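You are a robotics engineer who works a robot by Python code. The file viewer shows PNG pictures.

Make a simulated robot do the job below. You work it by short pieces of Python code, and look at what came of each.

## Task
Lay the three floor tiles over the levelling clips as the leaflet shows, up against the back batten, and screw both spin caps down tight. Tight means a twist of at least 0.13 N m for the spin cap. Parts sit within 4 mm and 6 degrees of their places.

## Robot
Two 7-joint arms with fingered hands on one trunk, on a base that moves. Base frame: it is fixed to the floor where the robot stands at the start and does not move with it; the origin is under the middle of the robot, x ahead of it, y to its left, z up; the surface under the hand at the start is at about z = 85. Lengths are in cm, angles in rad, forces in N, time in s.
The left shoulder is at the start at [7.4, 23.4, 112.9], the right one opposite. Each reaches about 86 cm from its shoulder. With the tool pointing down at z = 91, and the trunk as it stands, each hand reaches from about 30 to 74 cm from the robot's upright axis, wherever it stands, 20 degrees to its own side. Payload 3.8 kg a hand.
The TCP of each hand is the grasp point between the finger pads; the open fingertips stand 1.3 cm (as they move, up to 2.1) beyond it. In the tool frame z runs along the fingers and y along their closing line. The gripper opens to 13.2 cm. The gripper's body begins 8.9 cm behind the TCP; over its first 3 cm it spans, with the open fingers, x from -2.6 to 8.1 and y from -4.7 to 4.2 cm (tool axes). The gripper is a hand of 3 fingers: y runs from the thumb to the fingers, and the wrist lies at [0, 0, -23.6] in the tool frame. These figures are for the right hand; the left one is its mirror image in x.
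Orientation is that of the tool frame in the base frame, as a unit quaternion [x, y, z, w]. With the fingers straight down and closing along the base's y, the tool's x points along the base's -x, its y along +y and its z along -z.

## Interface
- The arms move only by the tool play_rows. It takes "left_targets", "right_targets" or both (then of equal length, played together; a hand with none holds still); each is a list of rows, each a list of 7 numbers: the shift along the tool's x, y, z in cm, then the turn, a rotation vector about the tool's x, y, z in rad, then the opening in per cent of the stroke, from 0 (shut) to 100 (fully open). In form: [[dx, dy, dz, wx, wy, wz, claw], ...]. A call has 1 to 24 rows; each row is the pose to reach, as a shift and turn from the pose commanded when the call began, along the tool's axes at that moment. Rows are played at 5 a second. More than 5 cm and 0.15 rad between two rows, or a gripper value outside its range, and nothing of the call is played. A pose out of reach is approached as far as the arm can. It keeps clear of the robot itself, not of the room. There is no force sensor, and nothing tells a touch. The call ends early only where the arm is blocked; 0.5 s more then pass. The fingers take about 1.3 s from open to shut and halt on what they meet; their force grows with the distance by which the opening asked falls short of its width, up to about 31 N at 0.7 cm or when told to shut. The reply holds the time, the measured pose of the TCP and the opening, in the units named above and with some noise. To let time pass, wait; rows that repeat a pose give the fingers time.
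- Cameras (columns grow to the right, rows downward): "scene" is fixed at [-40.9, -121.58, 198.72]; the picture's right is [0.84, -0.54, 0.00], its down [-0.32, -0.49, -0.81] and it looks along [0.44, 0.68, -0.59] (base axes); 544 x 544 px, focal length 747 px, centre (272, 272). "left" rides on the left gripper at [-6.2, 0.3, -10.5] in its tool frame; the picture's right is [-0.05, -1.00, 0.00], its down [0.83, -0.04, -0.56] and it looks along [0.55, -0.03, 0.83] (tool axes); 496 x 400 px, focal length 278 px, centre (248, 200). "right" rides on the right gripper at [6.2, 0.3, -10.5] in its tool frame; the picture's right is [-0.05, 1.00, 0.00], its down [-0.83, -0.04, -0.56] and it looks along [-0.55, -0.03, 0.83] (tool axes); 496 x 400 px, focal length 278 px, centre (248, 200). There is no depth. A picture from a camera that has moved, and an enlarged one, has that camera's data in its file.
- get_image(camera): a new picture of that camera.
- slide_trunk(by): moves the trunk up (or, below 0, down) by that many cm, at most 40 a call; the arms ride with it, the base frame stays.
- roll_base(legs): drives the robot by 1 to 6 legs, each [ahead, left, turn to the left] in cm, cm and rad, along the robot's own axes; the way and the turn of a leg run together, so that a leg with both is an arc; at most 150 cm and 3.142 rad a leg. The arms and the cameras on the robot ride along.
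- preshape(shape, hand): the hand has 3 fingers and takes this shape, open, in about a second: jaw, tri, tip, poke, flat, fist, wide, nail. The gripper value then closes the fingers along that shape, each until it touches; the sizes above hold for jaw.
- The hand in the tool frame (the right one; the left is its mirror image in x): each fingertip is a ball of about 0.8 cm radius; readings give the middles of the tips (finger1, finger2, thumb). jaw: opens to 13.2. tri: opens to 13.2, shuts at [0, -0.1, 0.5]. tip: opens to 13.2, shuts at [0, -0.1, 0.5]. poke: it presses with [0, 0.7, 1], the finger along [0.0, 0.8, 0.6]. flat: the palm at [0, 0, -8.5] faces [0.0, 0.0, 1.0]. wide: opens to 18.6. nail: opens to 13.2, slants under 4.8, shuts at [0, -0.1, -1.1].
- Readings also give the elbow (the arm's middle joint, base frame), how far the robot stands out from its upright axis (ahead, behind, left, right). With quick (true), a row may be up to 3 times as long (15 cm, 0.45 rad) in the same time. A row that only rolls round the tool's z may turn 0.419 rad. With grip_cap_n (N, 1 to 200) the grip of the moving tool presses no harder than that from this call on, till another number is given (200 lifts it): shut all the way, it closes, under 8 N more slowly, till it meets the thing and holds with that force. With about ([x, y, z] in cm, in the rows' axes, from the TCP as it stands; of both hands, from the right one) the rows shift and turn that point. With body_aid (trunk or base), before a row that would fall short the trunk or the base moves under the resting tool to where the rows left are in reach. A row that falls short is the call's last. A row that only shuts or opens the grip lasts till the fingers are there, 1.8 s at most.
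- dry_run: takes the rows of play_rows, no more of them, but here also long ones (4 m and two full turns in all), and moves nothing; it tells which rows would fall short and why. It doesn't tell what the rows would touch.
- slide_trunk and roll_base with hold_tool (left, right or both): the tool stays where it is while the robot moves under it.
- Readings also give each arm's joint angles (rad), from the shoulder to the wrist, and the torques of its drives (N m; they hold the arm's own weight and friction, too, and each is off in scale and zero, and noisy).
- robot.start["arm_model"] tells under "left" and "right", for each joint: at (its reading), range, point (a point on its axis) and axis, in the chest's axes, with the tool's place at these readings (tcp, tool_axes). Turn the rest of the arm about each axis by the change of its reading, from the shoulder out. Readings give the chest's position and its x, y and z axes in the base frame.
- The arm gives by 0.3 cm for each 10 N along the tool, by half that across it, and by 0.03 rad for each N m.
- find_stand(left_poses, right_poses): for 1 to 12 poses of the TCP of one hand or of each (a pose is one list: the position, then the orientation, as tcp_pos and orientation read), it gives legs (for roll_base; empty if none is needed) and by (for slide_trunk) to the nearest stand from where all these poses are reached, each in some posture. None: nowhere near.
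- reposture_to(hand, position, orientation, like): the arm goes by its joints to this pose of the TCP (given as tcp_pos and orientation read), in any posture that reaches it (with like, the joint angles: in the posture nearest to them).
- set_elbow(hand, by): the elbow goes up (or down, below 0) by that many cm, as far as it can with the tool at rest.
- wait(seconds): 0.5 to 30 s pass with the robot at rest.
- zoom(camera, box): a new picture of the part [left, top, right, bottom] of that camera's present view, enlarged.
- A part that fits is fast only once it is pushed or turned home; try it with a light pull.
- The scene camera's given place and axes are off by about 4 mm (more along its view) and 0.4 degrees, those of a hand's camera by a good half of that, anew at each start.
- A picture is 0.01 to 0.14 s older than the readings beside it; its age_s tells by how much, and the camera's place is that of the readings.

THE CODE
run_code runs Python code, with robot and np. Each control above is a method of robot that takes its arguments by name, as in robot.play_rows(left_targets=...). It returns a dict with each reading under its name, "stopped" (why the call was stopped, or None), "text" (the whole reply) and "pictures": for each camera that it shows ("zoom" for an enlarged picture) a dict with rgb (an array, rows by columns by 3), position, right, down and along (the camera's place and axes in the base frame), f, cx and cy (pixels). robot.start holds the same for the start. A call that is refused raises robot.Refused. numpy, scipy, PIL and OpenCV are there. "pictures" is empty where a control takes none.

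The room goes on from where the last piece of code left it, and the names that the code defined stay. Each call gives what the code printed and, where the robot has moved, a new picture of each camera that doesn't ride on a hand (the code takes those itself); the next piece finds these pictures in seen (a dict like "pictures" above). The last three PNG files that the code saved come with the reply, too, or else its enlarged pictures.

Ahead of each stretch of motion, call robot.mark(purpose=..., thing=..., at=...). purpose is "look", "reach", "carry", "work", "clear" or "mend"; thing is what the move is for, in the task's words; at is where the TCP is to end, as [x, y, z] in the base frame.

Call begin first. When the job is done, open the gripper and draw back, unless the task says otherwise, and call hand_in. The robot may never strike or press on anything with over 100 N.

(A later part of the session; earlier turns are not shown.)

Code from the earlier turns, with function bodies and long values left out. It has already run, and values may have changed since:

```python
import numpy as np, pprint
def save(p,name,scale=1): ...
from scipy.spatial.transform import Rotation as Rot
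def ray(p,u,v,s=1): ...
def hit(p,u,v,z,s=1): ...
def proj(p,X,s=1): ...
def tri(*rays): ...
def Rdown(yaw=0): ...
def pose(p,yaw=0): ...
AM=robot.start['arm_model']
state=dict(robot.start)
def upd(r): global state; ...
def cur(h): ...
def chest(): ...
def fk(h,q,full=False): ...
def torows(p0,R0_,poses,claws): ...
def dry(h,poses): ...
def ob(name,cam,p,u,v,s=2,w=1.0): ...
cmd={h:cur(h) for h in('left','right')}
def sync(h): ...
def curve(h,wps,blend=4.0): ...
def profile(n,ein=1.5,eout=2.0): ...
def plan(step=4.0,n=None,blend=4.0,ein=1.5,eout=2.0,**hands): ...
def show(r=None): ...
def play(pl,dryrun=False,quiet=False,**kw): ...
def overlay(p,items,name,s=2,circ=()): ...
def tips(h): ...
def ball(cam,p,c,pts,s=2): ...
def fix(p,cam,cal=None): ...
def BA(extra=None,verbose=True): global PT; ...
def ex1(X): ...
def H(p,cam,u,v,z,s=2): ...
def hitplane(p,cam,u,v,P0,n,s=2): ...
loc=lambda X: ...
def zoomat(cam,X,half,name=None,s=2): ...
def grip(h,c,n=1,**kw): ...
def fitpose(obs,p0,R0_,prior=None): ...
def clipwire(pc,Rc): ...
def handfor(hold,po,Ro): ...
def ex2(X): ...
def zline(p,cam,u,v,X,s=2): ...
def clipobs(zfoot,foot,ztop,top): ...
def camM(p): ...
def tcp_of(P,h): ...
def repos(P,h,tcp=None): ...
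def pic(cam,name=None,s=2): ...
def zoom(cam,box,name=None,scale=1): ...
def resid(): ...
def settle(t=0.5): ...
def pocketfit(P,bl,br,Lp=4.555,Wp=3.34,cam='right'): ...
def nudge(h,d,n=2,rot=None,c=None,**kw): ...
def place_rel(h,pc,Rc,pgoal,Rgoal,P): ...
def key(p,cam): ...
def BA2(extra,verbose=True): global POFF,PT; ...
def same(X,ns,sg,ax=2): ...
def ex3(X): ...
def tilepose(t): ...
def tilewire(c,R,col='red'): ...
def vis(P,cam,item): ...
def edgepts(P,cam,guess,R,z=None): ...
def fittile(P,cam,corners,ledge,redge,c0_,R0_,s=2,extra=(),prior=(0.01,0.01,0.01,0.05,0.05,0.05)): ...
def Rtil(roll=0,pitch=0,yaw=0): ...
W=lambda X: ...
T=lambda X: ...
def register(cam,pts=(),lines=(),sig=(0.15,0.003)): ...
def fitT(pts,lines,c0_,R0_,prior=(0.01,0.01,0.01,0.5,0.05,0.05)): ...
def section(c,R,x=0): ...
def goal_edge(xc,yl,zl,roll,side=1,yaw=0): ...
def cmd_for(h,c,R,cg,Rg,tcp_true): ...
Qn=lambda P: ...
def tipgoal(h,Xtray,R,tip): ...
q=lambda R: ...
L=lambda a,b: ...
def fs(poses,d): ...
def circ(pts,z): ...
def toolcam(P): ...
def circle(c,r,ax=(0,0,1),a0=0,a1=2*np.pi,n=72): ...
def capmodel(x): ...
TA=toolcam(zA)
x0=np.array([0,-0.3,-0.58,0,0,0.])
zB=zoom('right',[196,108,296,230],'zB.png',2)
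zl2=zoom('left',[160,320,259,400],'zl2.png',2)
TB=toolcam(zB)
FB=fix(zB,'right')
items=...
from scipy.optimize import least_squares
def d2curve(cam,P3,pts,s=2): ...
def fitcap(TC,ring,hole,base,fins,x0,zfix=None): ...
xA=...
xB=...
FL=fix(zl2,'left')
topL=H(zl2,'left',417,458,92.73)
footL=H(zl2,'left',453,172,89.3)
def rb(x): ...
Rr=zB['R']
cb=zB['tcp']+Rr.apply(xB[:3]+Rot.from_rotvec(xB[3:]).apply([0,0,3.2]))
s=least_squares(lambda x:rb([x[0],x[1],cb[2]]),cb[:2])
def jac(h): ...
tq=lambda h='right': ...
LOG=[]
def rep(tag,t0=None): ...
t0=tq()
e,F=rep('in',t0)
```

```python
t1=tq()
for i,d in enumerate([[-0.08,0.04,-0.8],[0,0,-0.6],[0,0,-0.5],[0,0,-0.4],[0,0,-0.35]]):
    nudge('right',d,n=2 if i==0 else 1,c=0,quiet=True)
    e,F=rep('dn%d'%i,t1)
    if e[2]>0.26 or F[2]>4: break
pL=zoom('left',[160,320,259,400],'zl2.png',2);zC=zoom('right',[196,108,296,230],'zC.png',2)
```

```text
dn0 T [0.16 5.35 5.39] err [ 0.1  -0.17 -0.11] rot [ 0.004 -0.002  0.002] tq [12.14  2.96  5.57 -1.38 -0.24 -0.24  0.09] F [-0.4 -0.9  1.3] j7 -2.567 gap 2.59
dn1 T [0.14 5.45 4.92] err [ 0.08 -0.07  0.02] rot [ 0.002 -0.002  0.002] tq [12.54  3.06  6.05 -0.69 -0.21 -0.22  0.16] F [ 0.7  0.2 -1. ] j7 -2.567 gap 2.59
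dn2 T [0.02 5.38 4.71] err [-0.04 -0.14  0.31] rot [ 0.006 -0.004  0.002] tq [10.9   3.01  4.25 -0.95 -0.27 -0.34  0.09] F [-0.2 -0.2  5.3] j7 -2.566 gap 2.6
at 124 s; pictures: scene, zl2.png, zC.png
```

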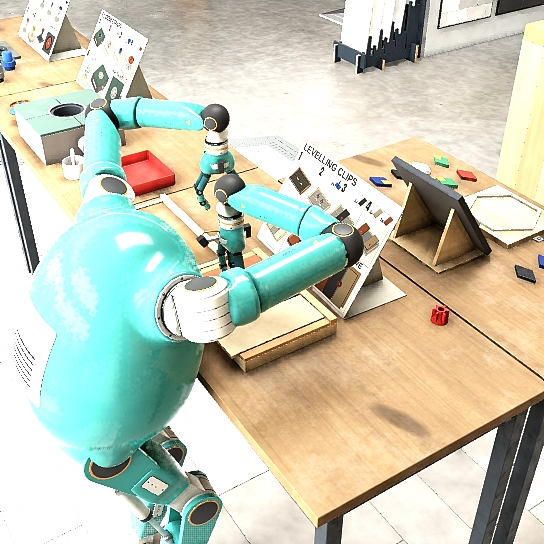

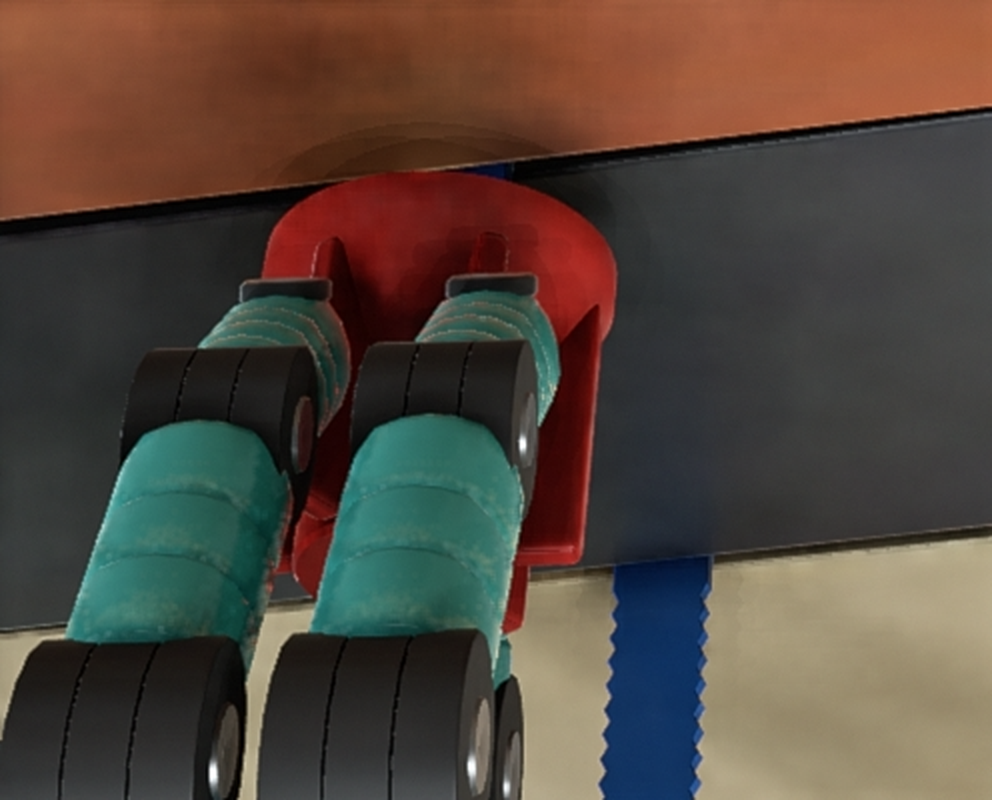

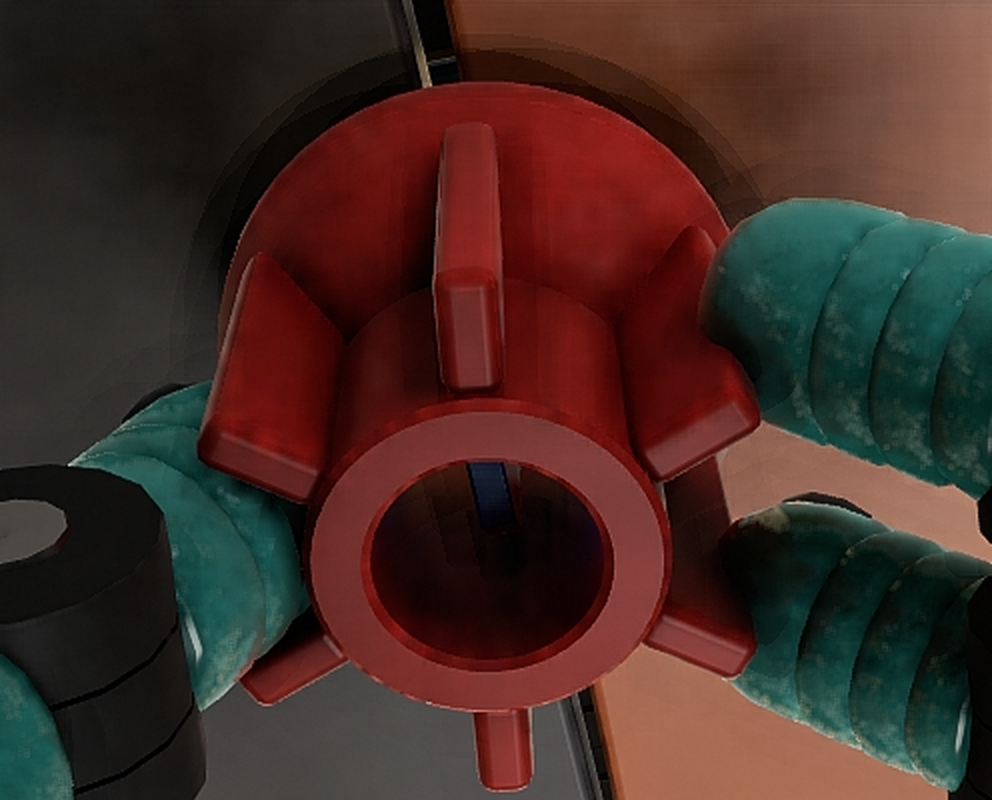

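```python
capax=np.array([0.03,-0.22,0.0])
def turnrows(ang,dz,c,step=0.4,ein=1.0,eout=1.0,ax=None,dxy=(0,0)):
    ax=capax if ax is None else ax
    p0,R0=cmd['right'];A=p0+R0.apply(ax)
    n=1
    while np.diff(np.r_[0,profile(n,ein,eout)]).max()*abs(ang)>step: n+=1
    out=[]
    for u in profile(n,ein,eout):
        R=Rot.from_rotvec([0,0,-ang*u])*R0
        out.append((A+np.array([dxy[0],dxy[1],dz])*u-R.apply(ax),R,c))
    return out
turned=0.0
robot.mark(purpose="work",thing="first spin cap, screwed down clockwise",at=[29.5,6.7,92.1])
try:
    r=play({'right':turnrows(1.6,-0.05,0)},quiet=True);turned+=1.6
except robot.Refused as ex:
    print('refused',ex)
rep('turn',t1)
pL=zoom('left',[160,320,259,400],'zl2.png',2);zC=zoom('right',[196,108,296,230],'zC.png',2)
```

```text
turn T [0.19 5.22 4.62] err [-0.03 -0.02  0.27] rot [ 0.002 -0.006  0.   ] tq [11.68  3.48  4.44 -0.91 -0.4  -0.31  0.19] F [-0.9  0.5  3.4] j7 -0.97 gap 2.6
at 125 s; pictures: scene, zl2.png, zC.png
```

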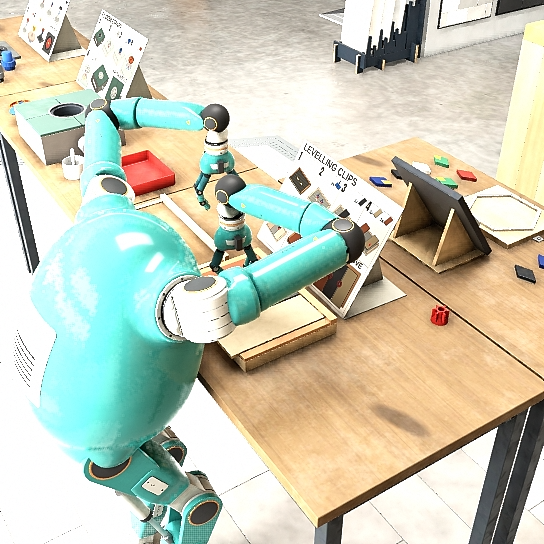

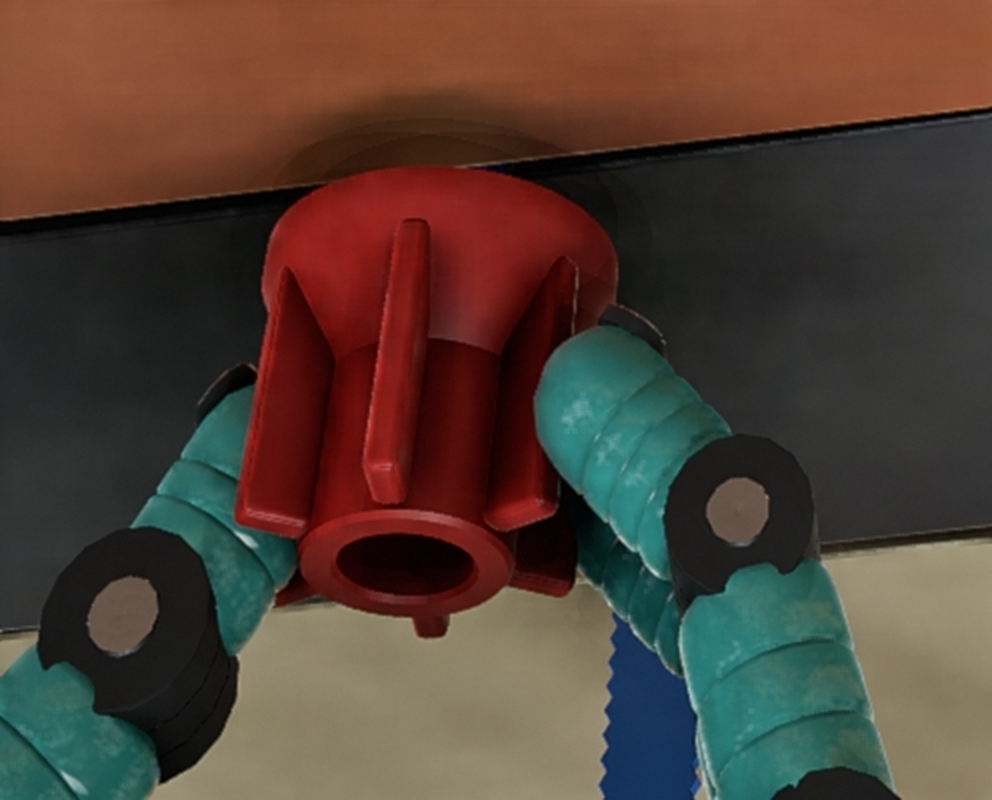

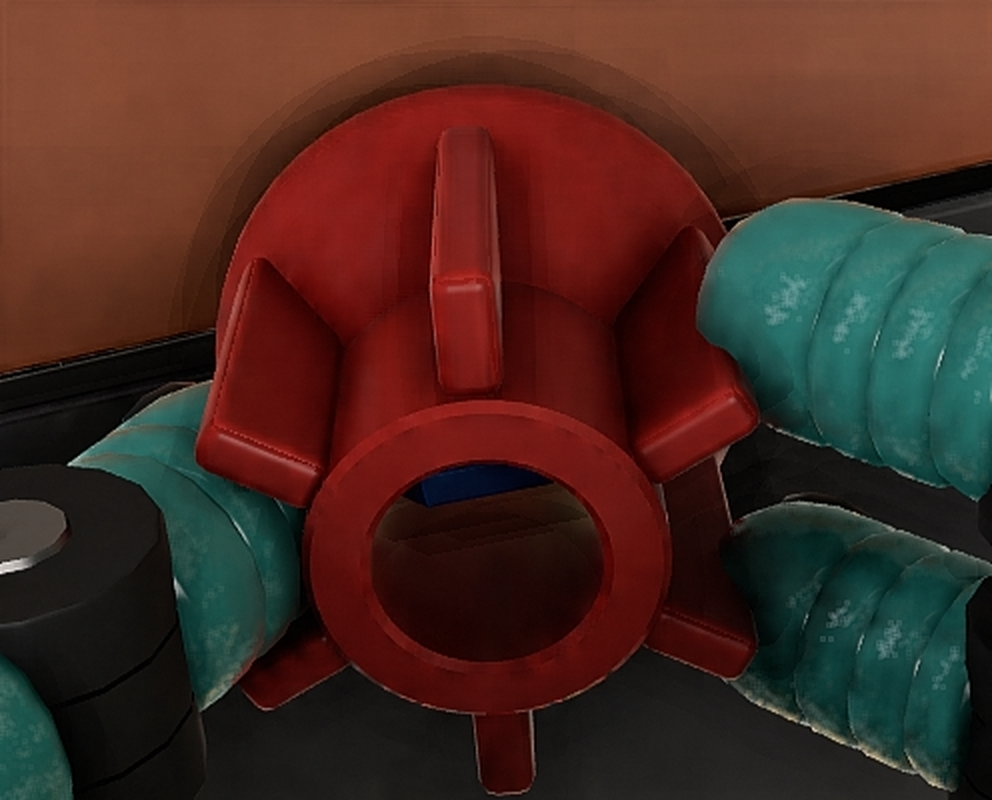

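```python
print(AM['right']['range'])
pitch=0.3
a=3.85
r=play({'right':turnrows(a,-pitch*a/2/np.pi+0.03,0)},quiet=True);turned+=a
rep('turn',t1);print(state["right joints allow a turn about the tool's z of"],state['right_joint angles'])
pL=zoom('left',[160,320,259,400],'zl2.png',2);zC=zoom('right',[196,108,296,230],'zC.png',2)
```

```text
[[-1.15192, 2.96706], [-0.40143, 2.56563], [-2.56563, 2.56563], [0.03491, 2.51327], [-2.86234, 2.86234], [-2.00713, 2.00713], [-3.00197, 3.00197]]
turn T [-0.17  5.35  4.43] err [-0.06 -0.15  0.23] rot [ 0.004 -0.005  0.004] tq [11.05  2.7   3.36 -1.66 -0.41 -0.4   0.16] F [-2.2 -1.3  7.6] j7 2.866 gap 2.59
[0.175, -5.76] [2.147, 0.508, -1.372, 2.047, -1.393, 1.429, 2.866]
at 128 s; pictures: scene, zl2.png, zC.png
```

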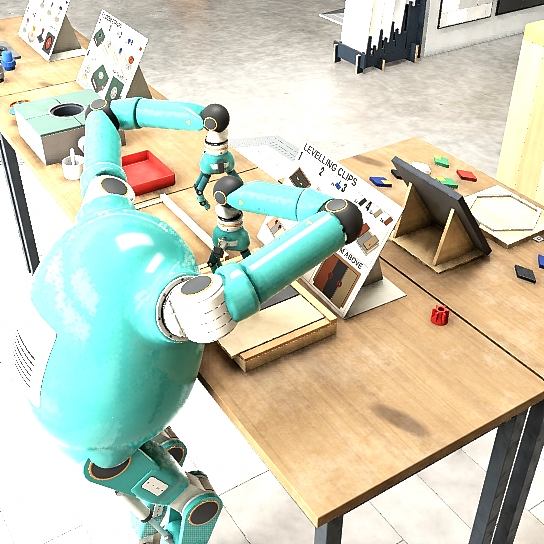

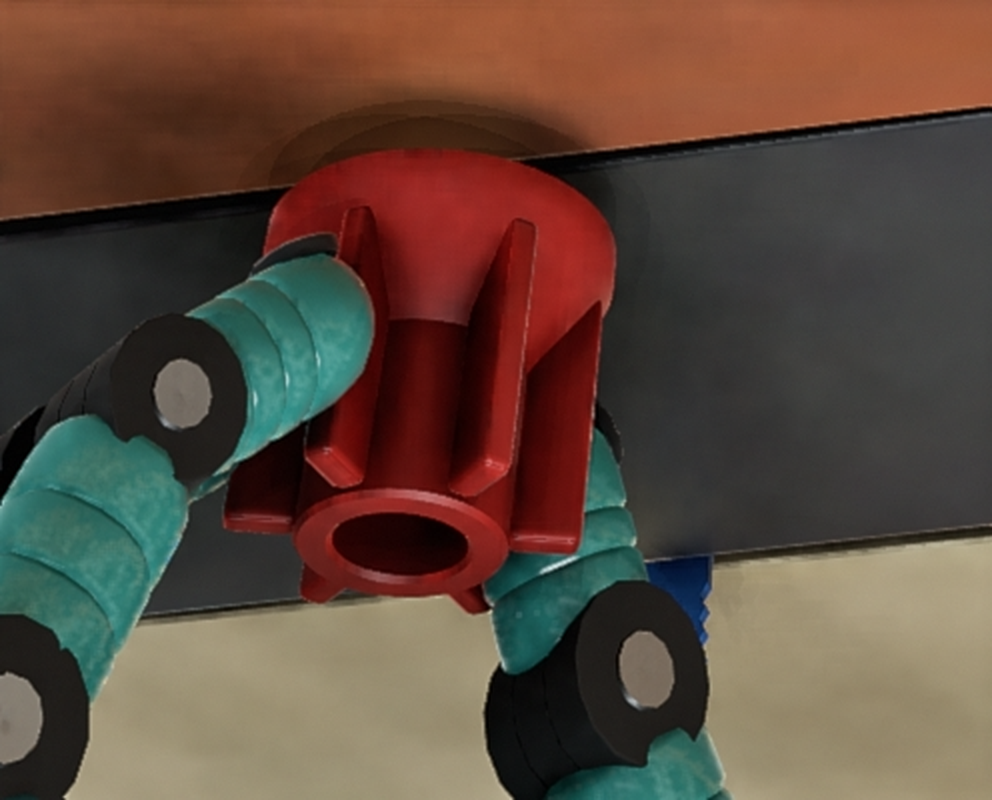

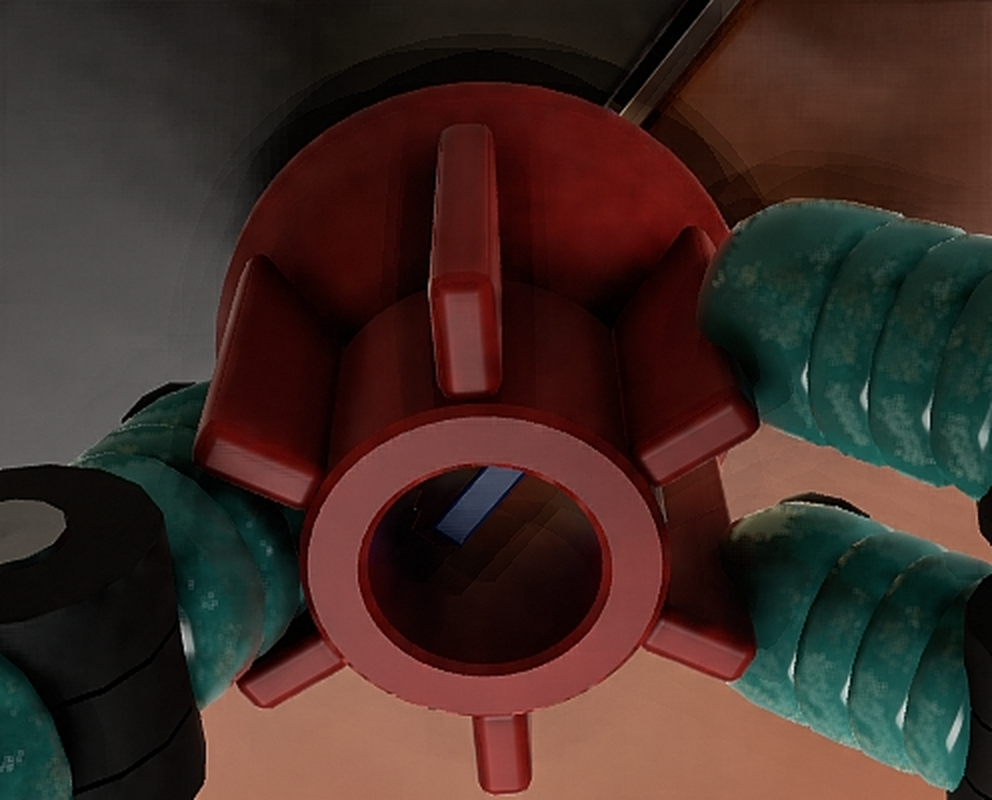

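```python
def rewind(ang=5*np.pi/3,dz=0.0,dxy=(0,0),c=42):
    p0,R0=cmd['right']
    rows=[(p0,R0,c)]+turnrows(-ang,dz,c,step=0.415,ein=0,eout=1.0,dxy=dxy)
    return play({'right':rows},quiet=True)
robot.mark(purpose="work",thing="first spin cap, screwed down clockwise",at=[29.5,6.7,92.4])
r=rewind(dz=0.2)
rep('back');tfree=tq()
zl3=zoom('left',[160,320,259,400],'zl2.png',2);zC=zoom('right',[196,108,296,230],'zC.png',2)
```

```text
back T [0.12 5.51 4.29] err [ 0.01  0.   -0.11] rot [ 0.004 -0.003  0.006] tq [12.94  3.54  6.17 -0.9  -0.07 -0.09  0.13] F [0. 0. 0.] j7 -2.356 gap 5.56
at 132 s; pictures: scene, zl2.png, zC.png
```

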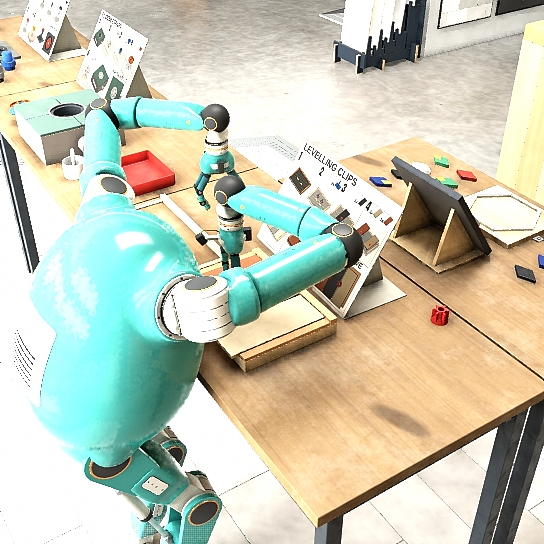

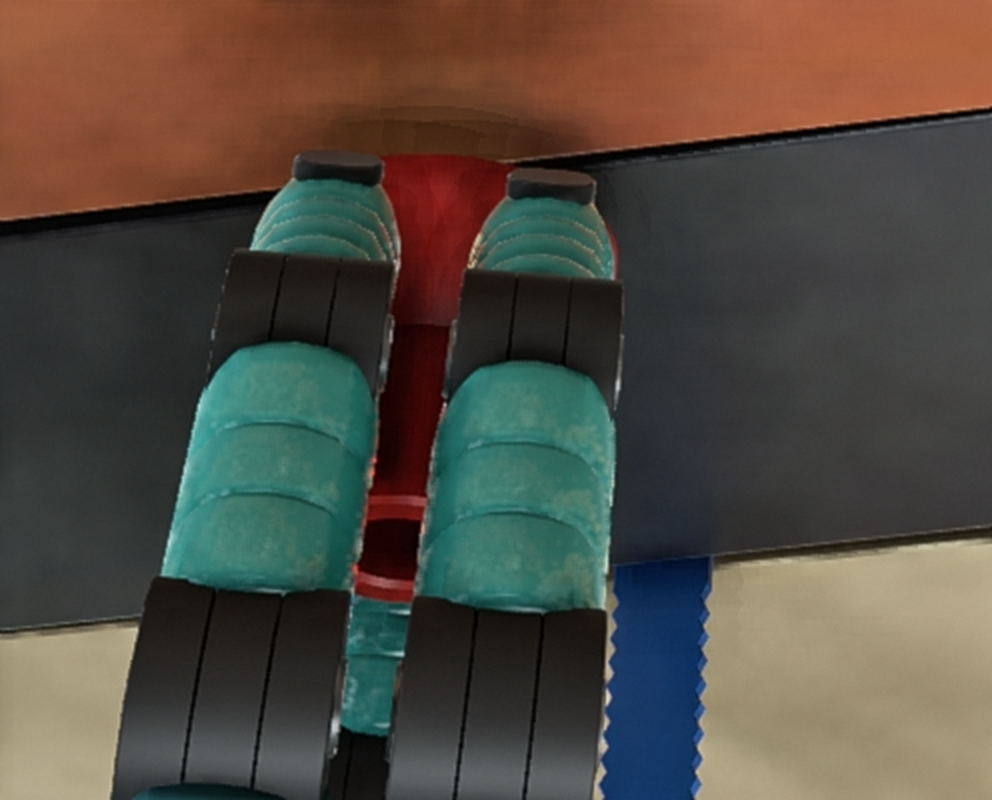

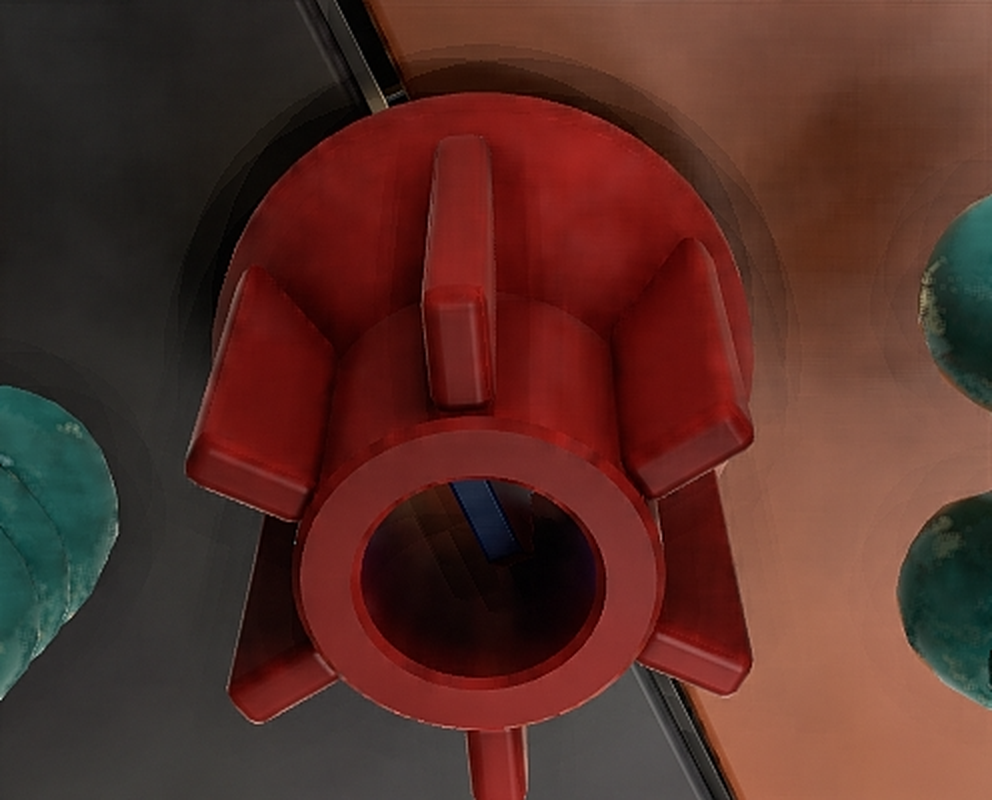

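```python
xC,e=fitcap(toolcam(zC),[(293,570),(664,565),(487,731),(478,417)],[(351,578),(607,576),(482,690)],[(480,92),(213,345),(753,335)],{0:(457,288),1:(739,431),2:(735,680),4:(243,710),5:(199,465)},x0);print(xC,e)
print('cap top in tray',T(zC['tcp']+zC['R'].apply(xC[:3])))
def stroke(a,dz,c=0):
    p0,R0=cmd['right']
    return play({'right':[(p0,R0,c)]+turnrows(a,dz,c,step=0.415,ein=0,eout=1.0)},quiet=True)
a=5*np.pi/3
r=stroke(a,-0.22);turned+=a
rep('turn',tfree)
zl3=zoom('left',[160,320,259,400],'zl2.png',2);zC=zoom('right',[196,108,296,230],'zC.png',2)
```

```text
[ 0.009 -0.288 -0.996  0.     0.017 -0.011] 4.503632711742284
cap top in tray [0.014 5.241 5.286]
turn T [-0.03  5.47  4.24] err [ 0.08 -0.03  0.06] rot [-0.002 -0.001  0.001] tq [13.82  4.81  6.8  -2.37 -0.79 -0.09  0.15] F [-3.7 -1.3 -1.6] j7 2.866 gap 2.57
at 137 s; pictures: scene, zl2.png, zC.png
```

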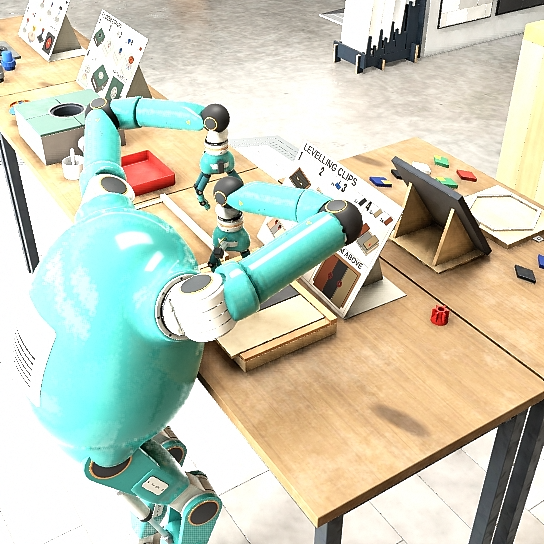

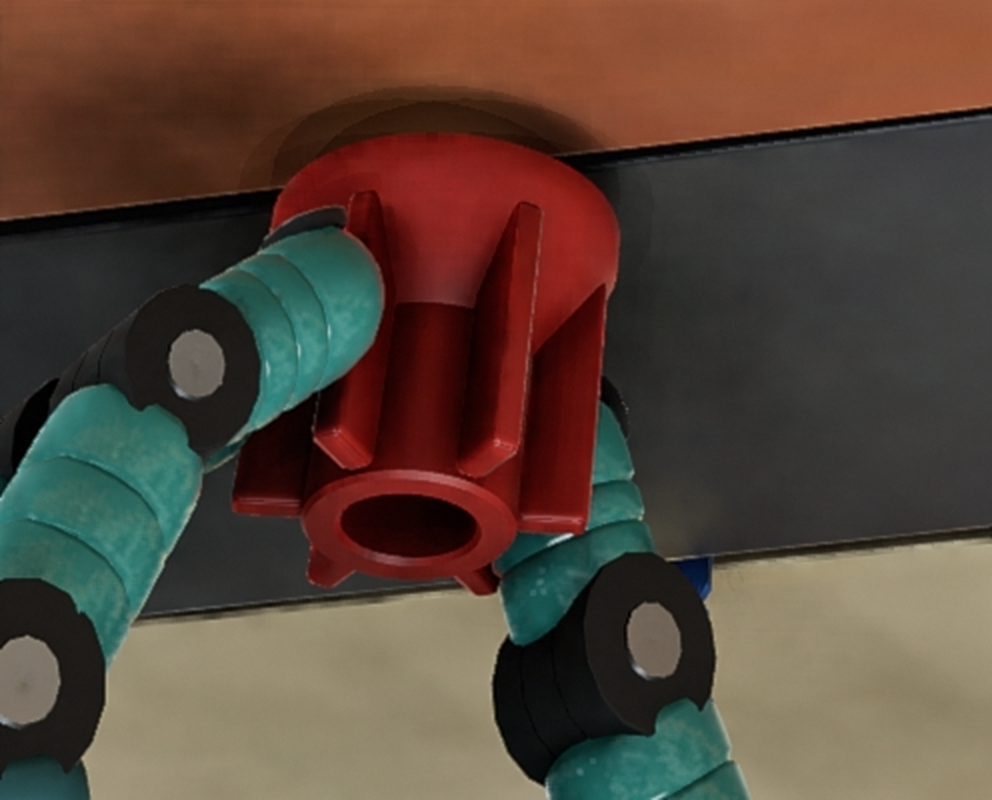

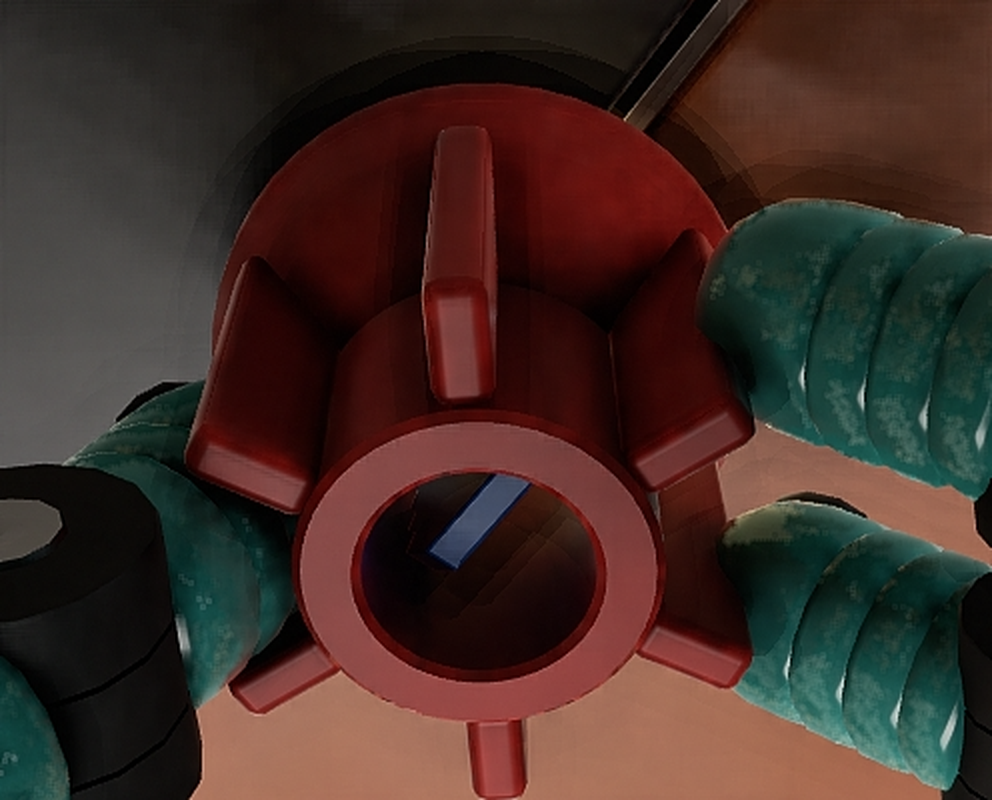

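```python
r=rewind(dz=0.0)
rep('back',tfree)
zl3=zoom('left',[160,320,259,400]);zC=zoom('right',[196,108,296,230],'zB.png',2)
r=stroke(a,-0.25);turned+=a
rep('turn',tfree)
zl3=zoom('left',[160,320,259,400],'zl2.png',2);zC=zoom('right',[196,108,296,230],'zC.png',2)
print(turned)
```

```text
back T [0.06 5.45 4.15] err [-0.05 -0.06 -0.03] rot [-0.    -0.     0.006] tq [12.23  2.9   6.05 -0.67 -0.22 -0.09  0.13] F [ 0.8 -0.9  1.7] j7 -2.358 gap 5.46
turn T [-0.08  5.44  3.87] err [ 0.03 -0.06 -0.06] rot [0.002 0.001 0.002] tq [12.13  4.77  5.77 -1.47 -0.34 -0.06  0.11] F [-2.5  0.5  1.6] j7 2.868 gap 2.61
15.921975511965979
at 146 s; pictures: scene, zB.png, zl2.png, zC.png
```

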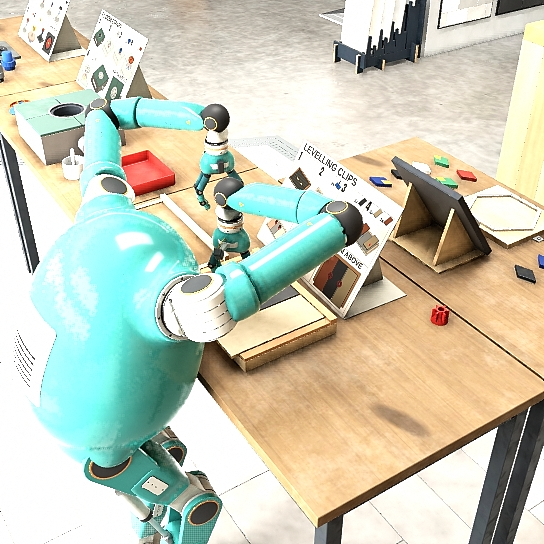

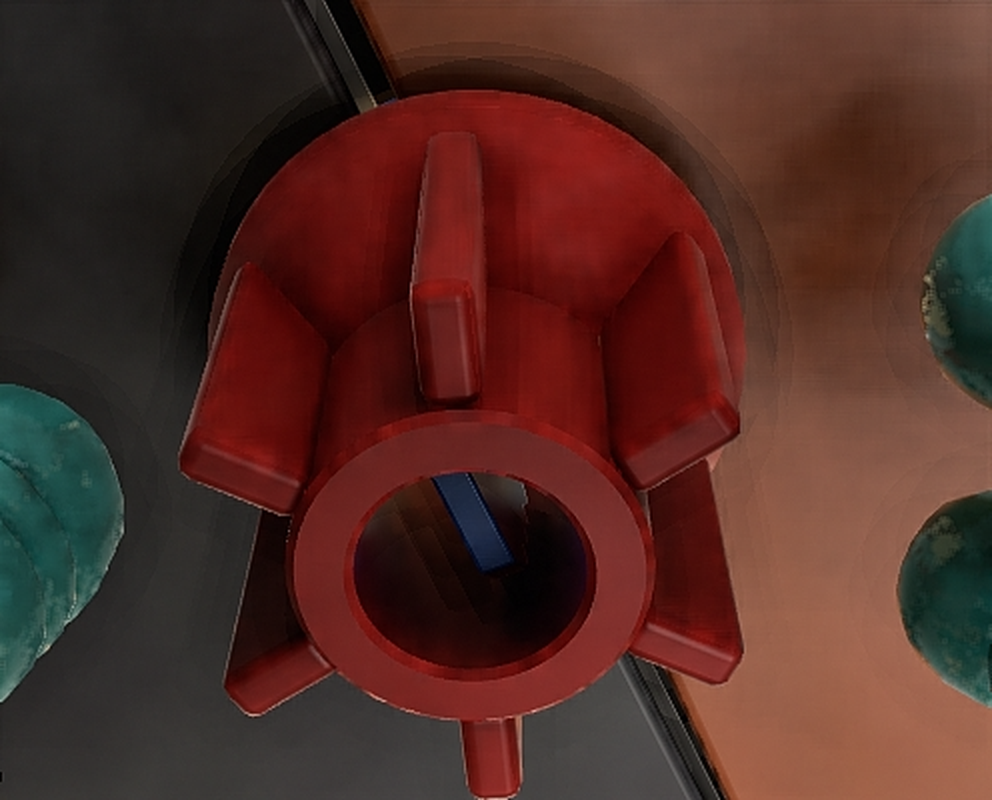

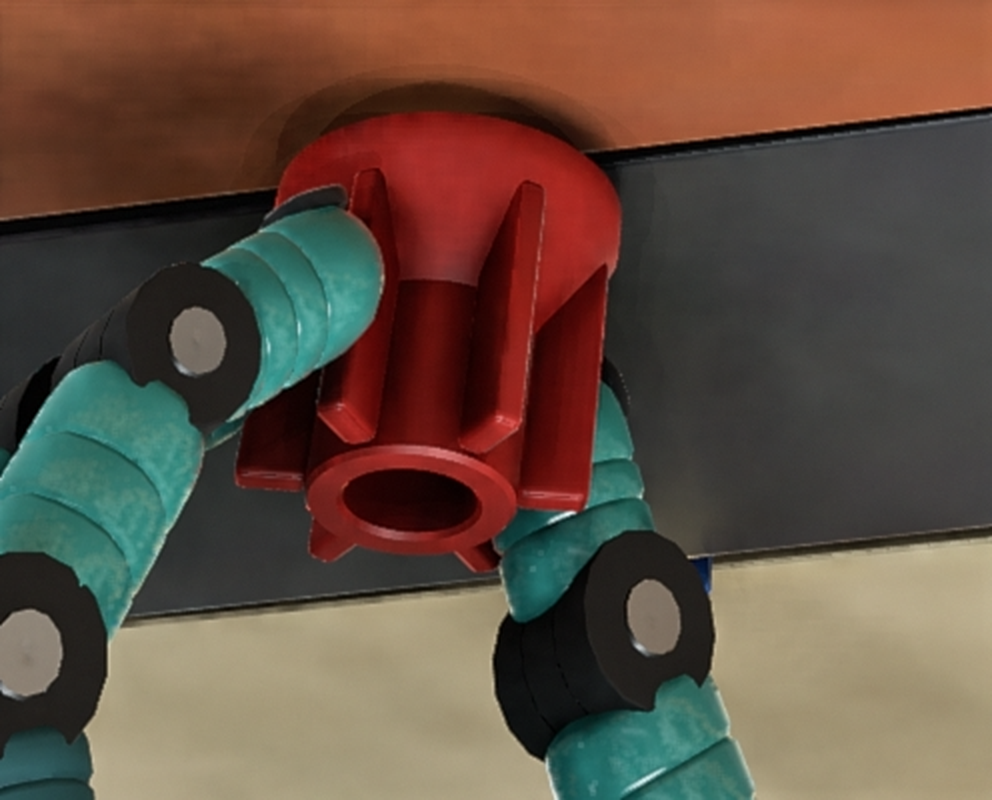

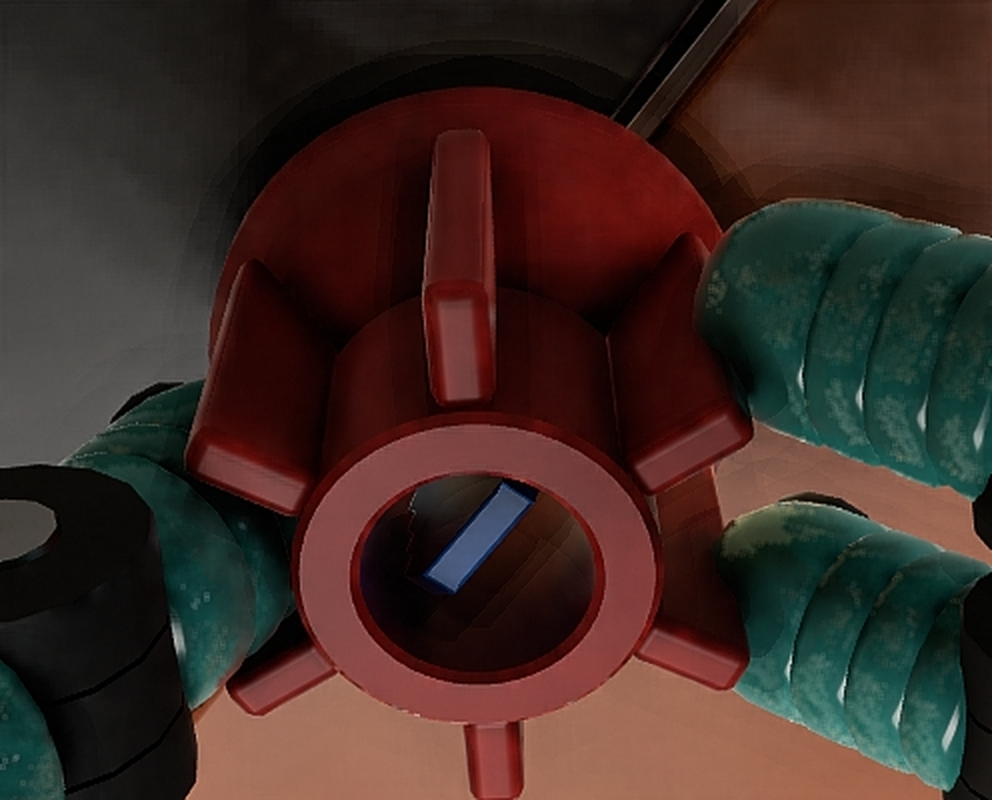

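```python
capax=np.array([0.0,-0.27,0.0])
r=rewind(dz=0.0,dxy=(0.03,0.0))
rep('back',tfree)
r=stroke(a,-0.25);turned+=a
rep('turn',tfree)
zl3=zoom('left',[160,320,259,400],'zl2.png',2);zC=zoom('right',[196,108,296,230],'zC.png',2)
print(turned)
```

```text
back T [0.26 5.56 3.92] err [ 0.08  0.02 -0.01] rot [-0.002  0.002 -0.   ] tq [12.36  2.94  5.92 -0.6  -0.19 -0.11  0.12] F [ 0.8 -0.6  1.6] j7 -2.358 gap 5.52
turn T [-0.08  5.33  3.61] err [ 0.   -0.17 -0.07] rot [-0.001  0.004  0.001] tq [13.03  4.24  5.74 -1.82 -0.22 -0.16  0.16] F [-2.4 -0.4  1. ] j7 2.869 gap 2.56
21.15796326794897
at 155 s; pictures: scene, zl2.png, zC.png
```

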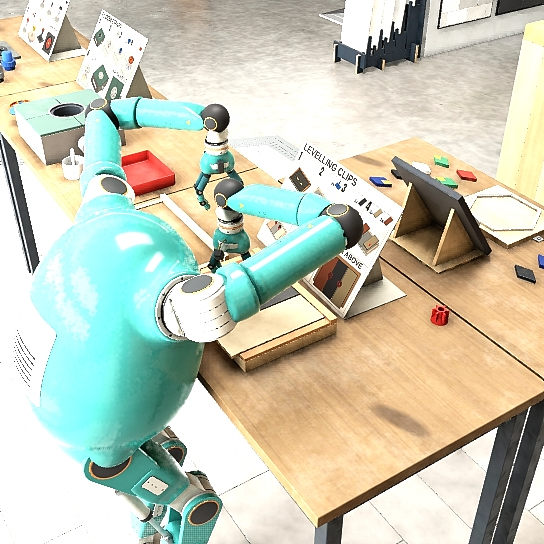

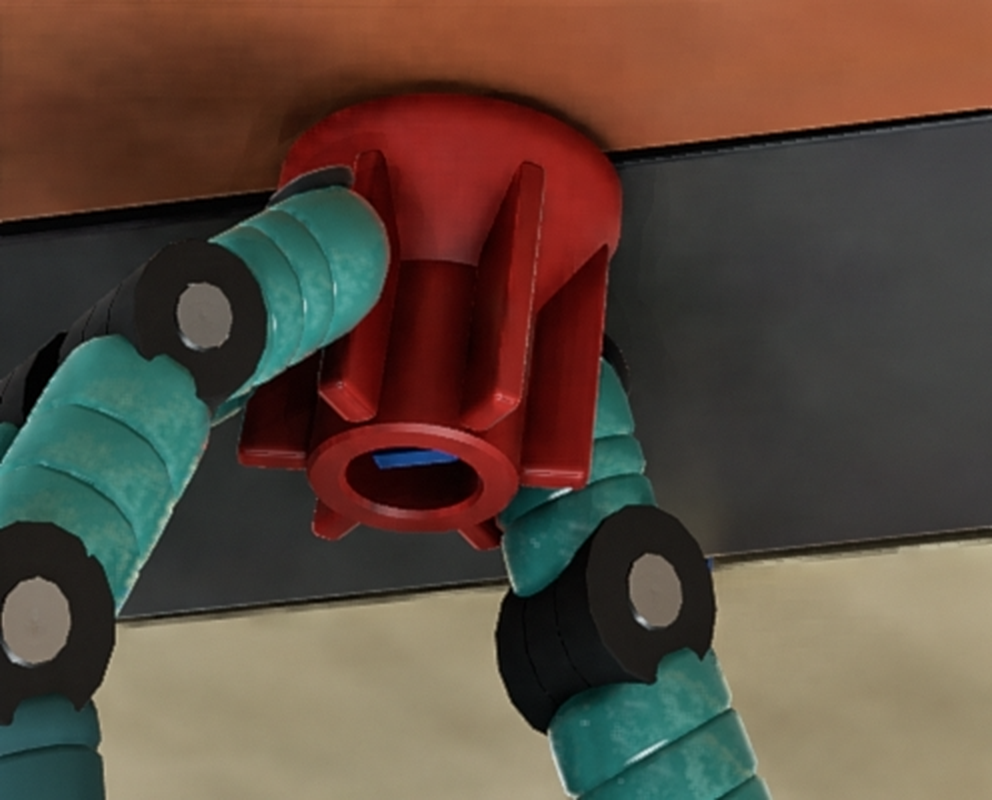

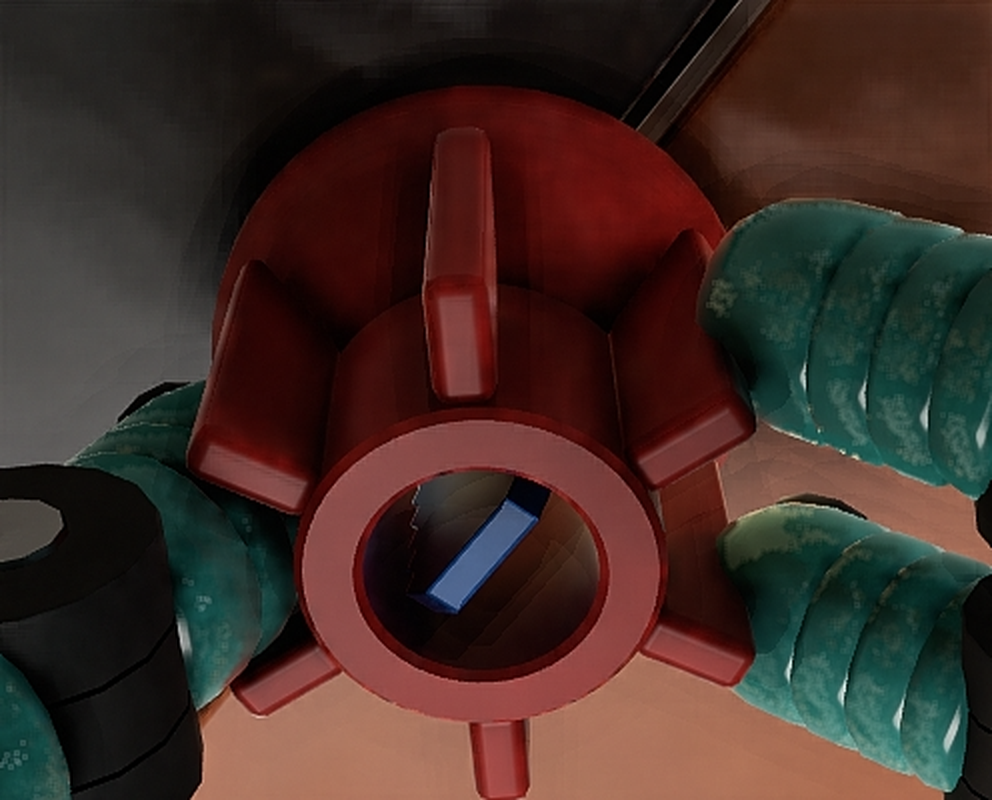

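```python
FL=fix(zl3,'left')
edge=H(zl3,'left',453,170,89.3);print('red edge',T(edge))
ctr=edge+np.array([0,-0.2,0]);ctr[0]=H(zl3,'left',452,176,89.3)[0]
for h in (0,0.1,0.2,0.3):
    q=proj(FL,circle(ctr+[0,0,h+0.03],2.08),2);q2=proj(FL,ctr+[0,0,h+3.35],2)
    print(h,'base near v',q[:,1].min(),'top centre',q2)
print('stem top',proj(FL,ctr+[0,0,3.43],2))
print([round(l[5][6],2) for l in LOG])
```

```text
red edge [0.086 5.174 0.8  ]
0 base near v 85.3691822996077 top centre [414.827 463.298]
0.1 base near v 93.22390228901327 top centre [413.562 472.546]
0.2 base near v 101.11804863226575 top centre [412.289 481.844]
0.3 base near v 109.05191892400671 top centre [411.01  491.191]
stem top [413.815 470.693]
[np.float64(0.19), np.float64(0.17), np.float64(0.09), np.float64(0.16), np.float64(0.09), np.float64(0.19), np.float64(0.16), np.float64(0.13), np.float64(0.15), np.float64(0.13), np.float64(0.11), np.float64(0.12), np.float64(0.16)]
at 155 s; pictures: none, as the robot has not moved
```

```python
r=robot.get_image(camera='right');print([k for k in r.keys()])
v=[]
for i in range(8):
    r=robot.get_image(camera='right')
    if 'right_joint torques' in r: v.append(r['right_joint torques'])
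print(np.array(v))
```

```text
['stopped', 'text', 'taken', 'pictures']
[]
at 155 s; pictures: none, as the robot has not moved
```

```python
import cv2
from scipy.ndimage import map_coordinates,gaussian_filter
BOXC=[196,108,296,236]
ANG=np.radians(np.arange(0,360,0.25));RAD=np.linspace(1.35,1.85,14)
def polar(z,c=(0.0,-0.27,-0.72)):
    TC=toolcam(z);P=np.array([[c[0]+r*np.cos(t),c[1]+r*np.sin(t),c[2]] for r in RAD for t in ANG])
    q=proj(TC,P,1);im=z['rgb'].astype(float);out=0
    for k in range(3):
        v=map_coordinates(gaussian_filter(np.log(im[...,k]+12),0.7),[q[:,1]-0.5,q[:,0]-0.5],order=1,mode='nearest').reshape(len(RAD),-1)
        out=out+np.abs(np.gradient(v,axis=1))
    return np.minimum(out,0.25)
def lag(ref,new):
    res=[]
    for k in range(6):
        idx=(np.arange(-56,57)+k*240)%len(ANG);sc=[]
        for s in range(-60,61):
            A=ref[:,idx];B=new[:,(idx+s)%len(ANG)];sc.append(np.corrcoef(A.ravel(),B.ravel())[0,1])
        res.append((np.argmax(sc)-60)*0.25)
    return np.array(res)
r=rewind(dz=0.0)
rep('back',tfree)
p0,R0=cmd['right']
r=play({'right':[(p0,R0,0)]+turnrows(1.6,-0.08,0,step=0.415,ein=0,eout=1.0)},quiet=True,grip_cap_n=11);turned+=1.6
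rep('turn',tfree)
zR=zoom('right',BOXC,'zB.png',2);ref=polar(zR)
for i in range(10):
    r=play({'right':turnrows(0.33,-0.016,0,step=0.415,ein=0,eout=0)},quiet=True);turned+=0.33
    rep('t%.2f'%turned,tfree);zC=zoom('right',BOXC);lg=lag(ref,polar(zC));print('   lag',lg,np.median(lg))
    if tq()[6]>0.245 or abs(np.median(lg))>1.5: break
save(zC,'zC.png',2);zl3=zoom('left',[160,320,259,400],'zl2.png',2)
```

```text
back T [0.15 5.49 3.55] err [-0.03 -0.05 -0.13] rot [-0.001  0.004  0.008] tq [12.29  2.9   5.87 -0.63 -0.19 -0.15  0.18] F [ 0.8 -0.8  1.9] j7 -2.367 gap 5.53
turn T [0.35 5.03 3.49] err [ 0.01 -0.16 -0.11] rot [ 0.001  0.003 -0.001] tq [13.2   3.96  6.39 -1.27 -0.51 -0.33  0.12] F [-1.4 -0.9 -0.1] j7 -0.764 gap 2.65
t23.09 T [0.3  4.98 3.47] err [ 0.01 -0.13 -0.11] rot [ 0.     0.004 -0.002] tq [13.62  3.16  6.55 -1.97 -0.85 -0.52  0.21] F [-2.  -3.8  0.7] j7 -0.433 gap 2.65
   lag [ 0.75  1.5   1.   -0.25 -1.   -0.25] 0.25
t23.42 T [0.15 4.93 3.54] err [-0.07 -0.13 -0.02] rot [-0.002  0.006  0.   ] tq [13.56  3.39  6.43 -2.09 -0.87 -0.44  0.19] F [-2.5 -3.5  1. ] j7 -0.106 gap 2.65
   lag [ 1.    1.5   0.75 -0.5  -1.    0.  ] 0.375
t23.75 T [0.05 4.9  3.58] err [-0.09 -0.13  0.03] rot [-0.002  0.004  0.004] tq [12.85  4.3   5.96 -1.34 -0.59 -0.39  0.18] F [-2.1 -0.7  1.1] j7 0.227 gap 2.59
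   lag [ 1.75  1.5   0.   -1.5  -1.    0.75] 0.375
t24.08 T [0.06 4.96 3.43] err [ 0.01 -0.06 -0.1 ] rot [-0.004  0.006 -0.002] tq [13.43  3.93  6.26 -2.28 -0.85 -0.25  0.19] F [-3.3 -2.6  1.1] j7 0.562 gap 2.63
   lag [ 2.    2.    0.25 -1.5  -1.25  0.75] 0.5
t24.41 T [0.09 5.03 3.47] err [ 0.12 -0.02 -0.05] rot [0.003 0.003 0.006] tq [12.95  3.64  5.83 -1.66 -0.5   0.11  0.21] F [-1.9 -1.   1.6] j7 0.892 gap 2.63
   lag [ 1.5   1.5   0.25 -1.   -0.5   0.5 ] 0.375
t24.74 T [-0.17  5.04  3.32] err [-0.07 -0.06 -0.18] rot [-0.     0.004  0.002] tq [12.71  3.9   5.21 -2.08 -0.77 -0.11  0.22] F [-3.3 -1.7  3.7] j7 1.225 gap 2.56
   lag [ 1.75  2.5   0.   -2.25 -2.   -0.5 ] -0.25
t25.07 T [-0.2   5.14  3.41] err [-0.05 -0.03 -0.07] rot [-0.003  0.002  0.   ] tq [12.67  4.81  5.01 -1.96 -0.55  0.61  0.2 ] F [-3.9  1.2  2.4] j7 1.562 gap 2.61
   lag [ 1.75  2.25  0.5  -1.75 -1.75  0.  ] 0.25
t25.40 T [-0.34  5.08  3.39] err [-0.16 -0.18 -0.08] rot [-0.001  0.001  0.002] tq [12.14  4.71  4.78 -1.69 -0.15  0.48  0.25] F [-3.   1.7  3.2] j7 1.883 gap 2.51
   lag [-1.25 -1.75 -3.25 -4.25 -2.75 -1.25] -2.25
at 167 s; pictures: scene, zB.png, zC.png, zl2.png
```

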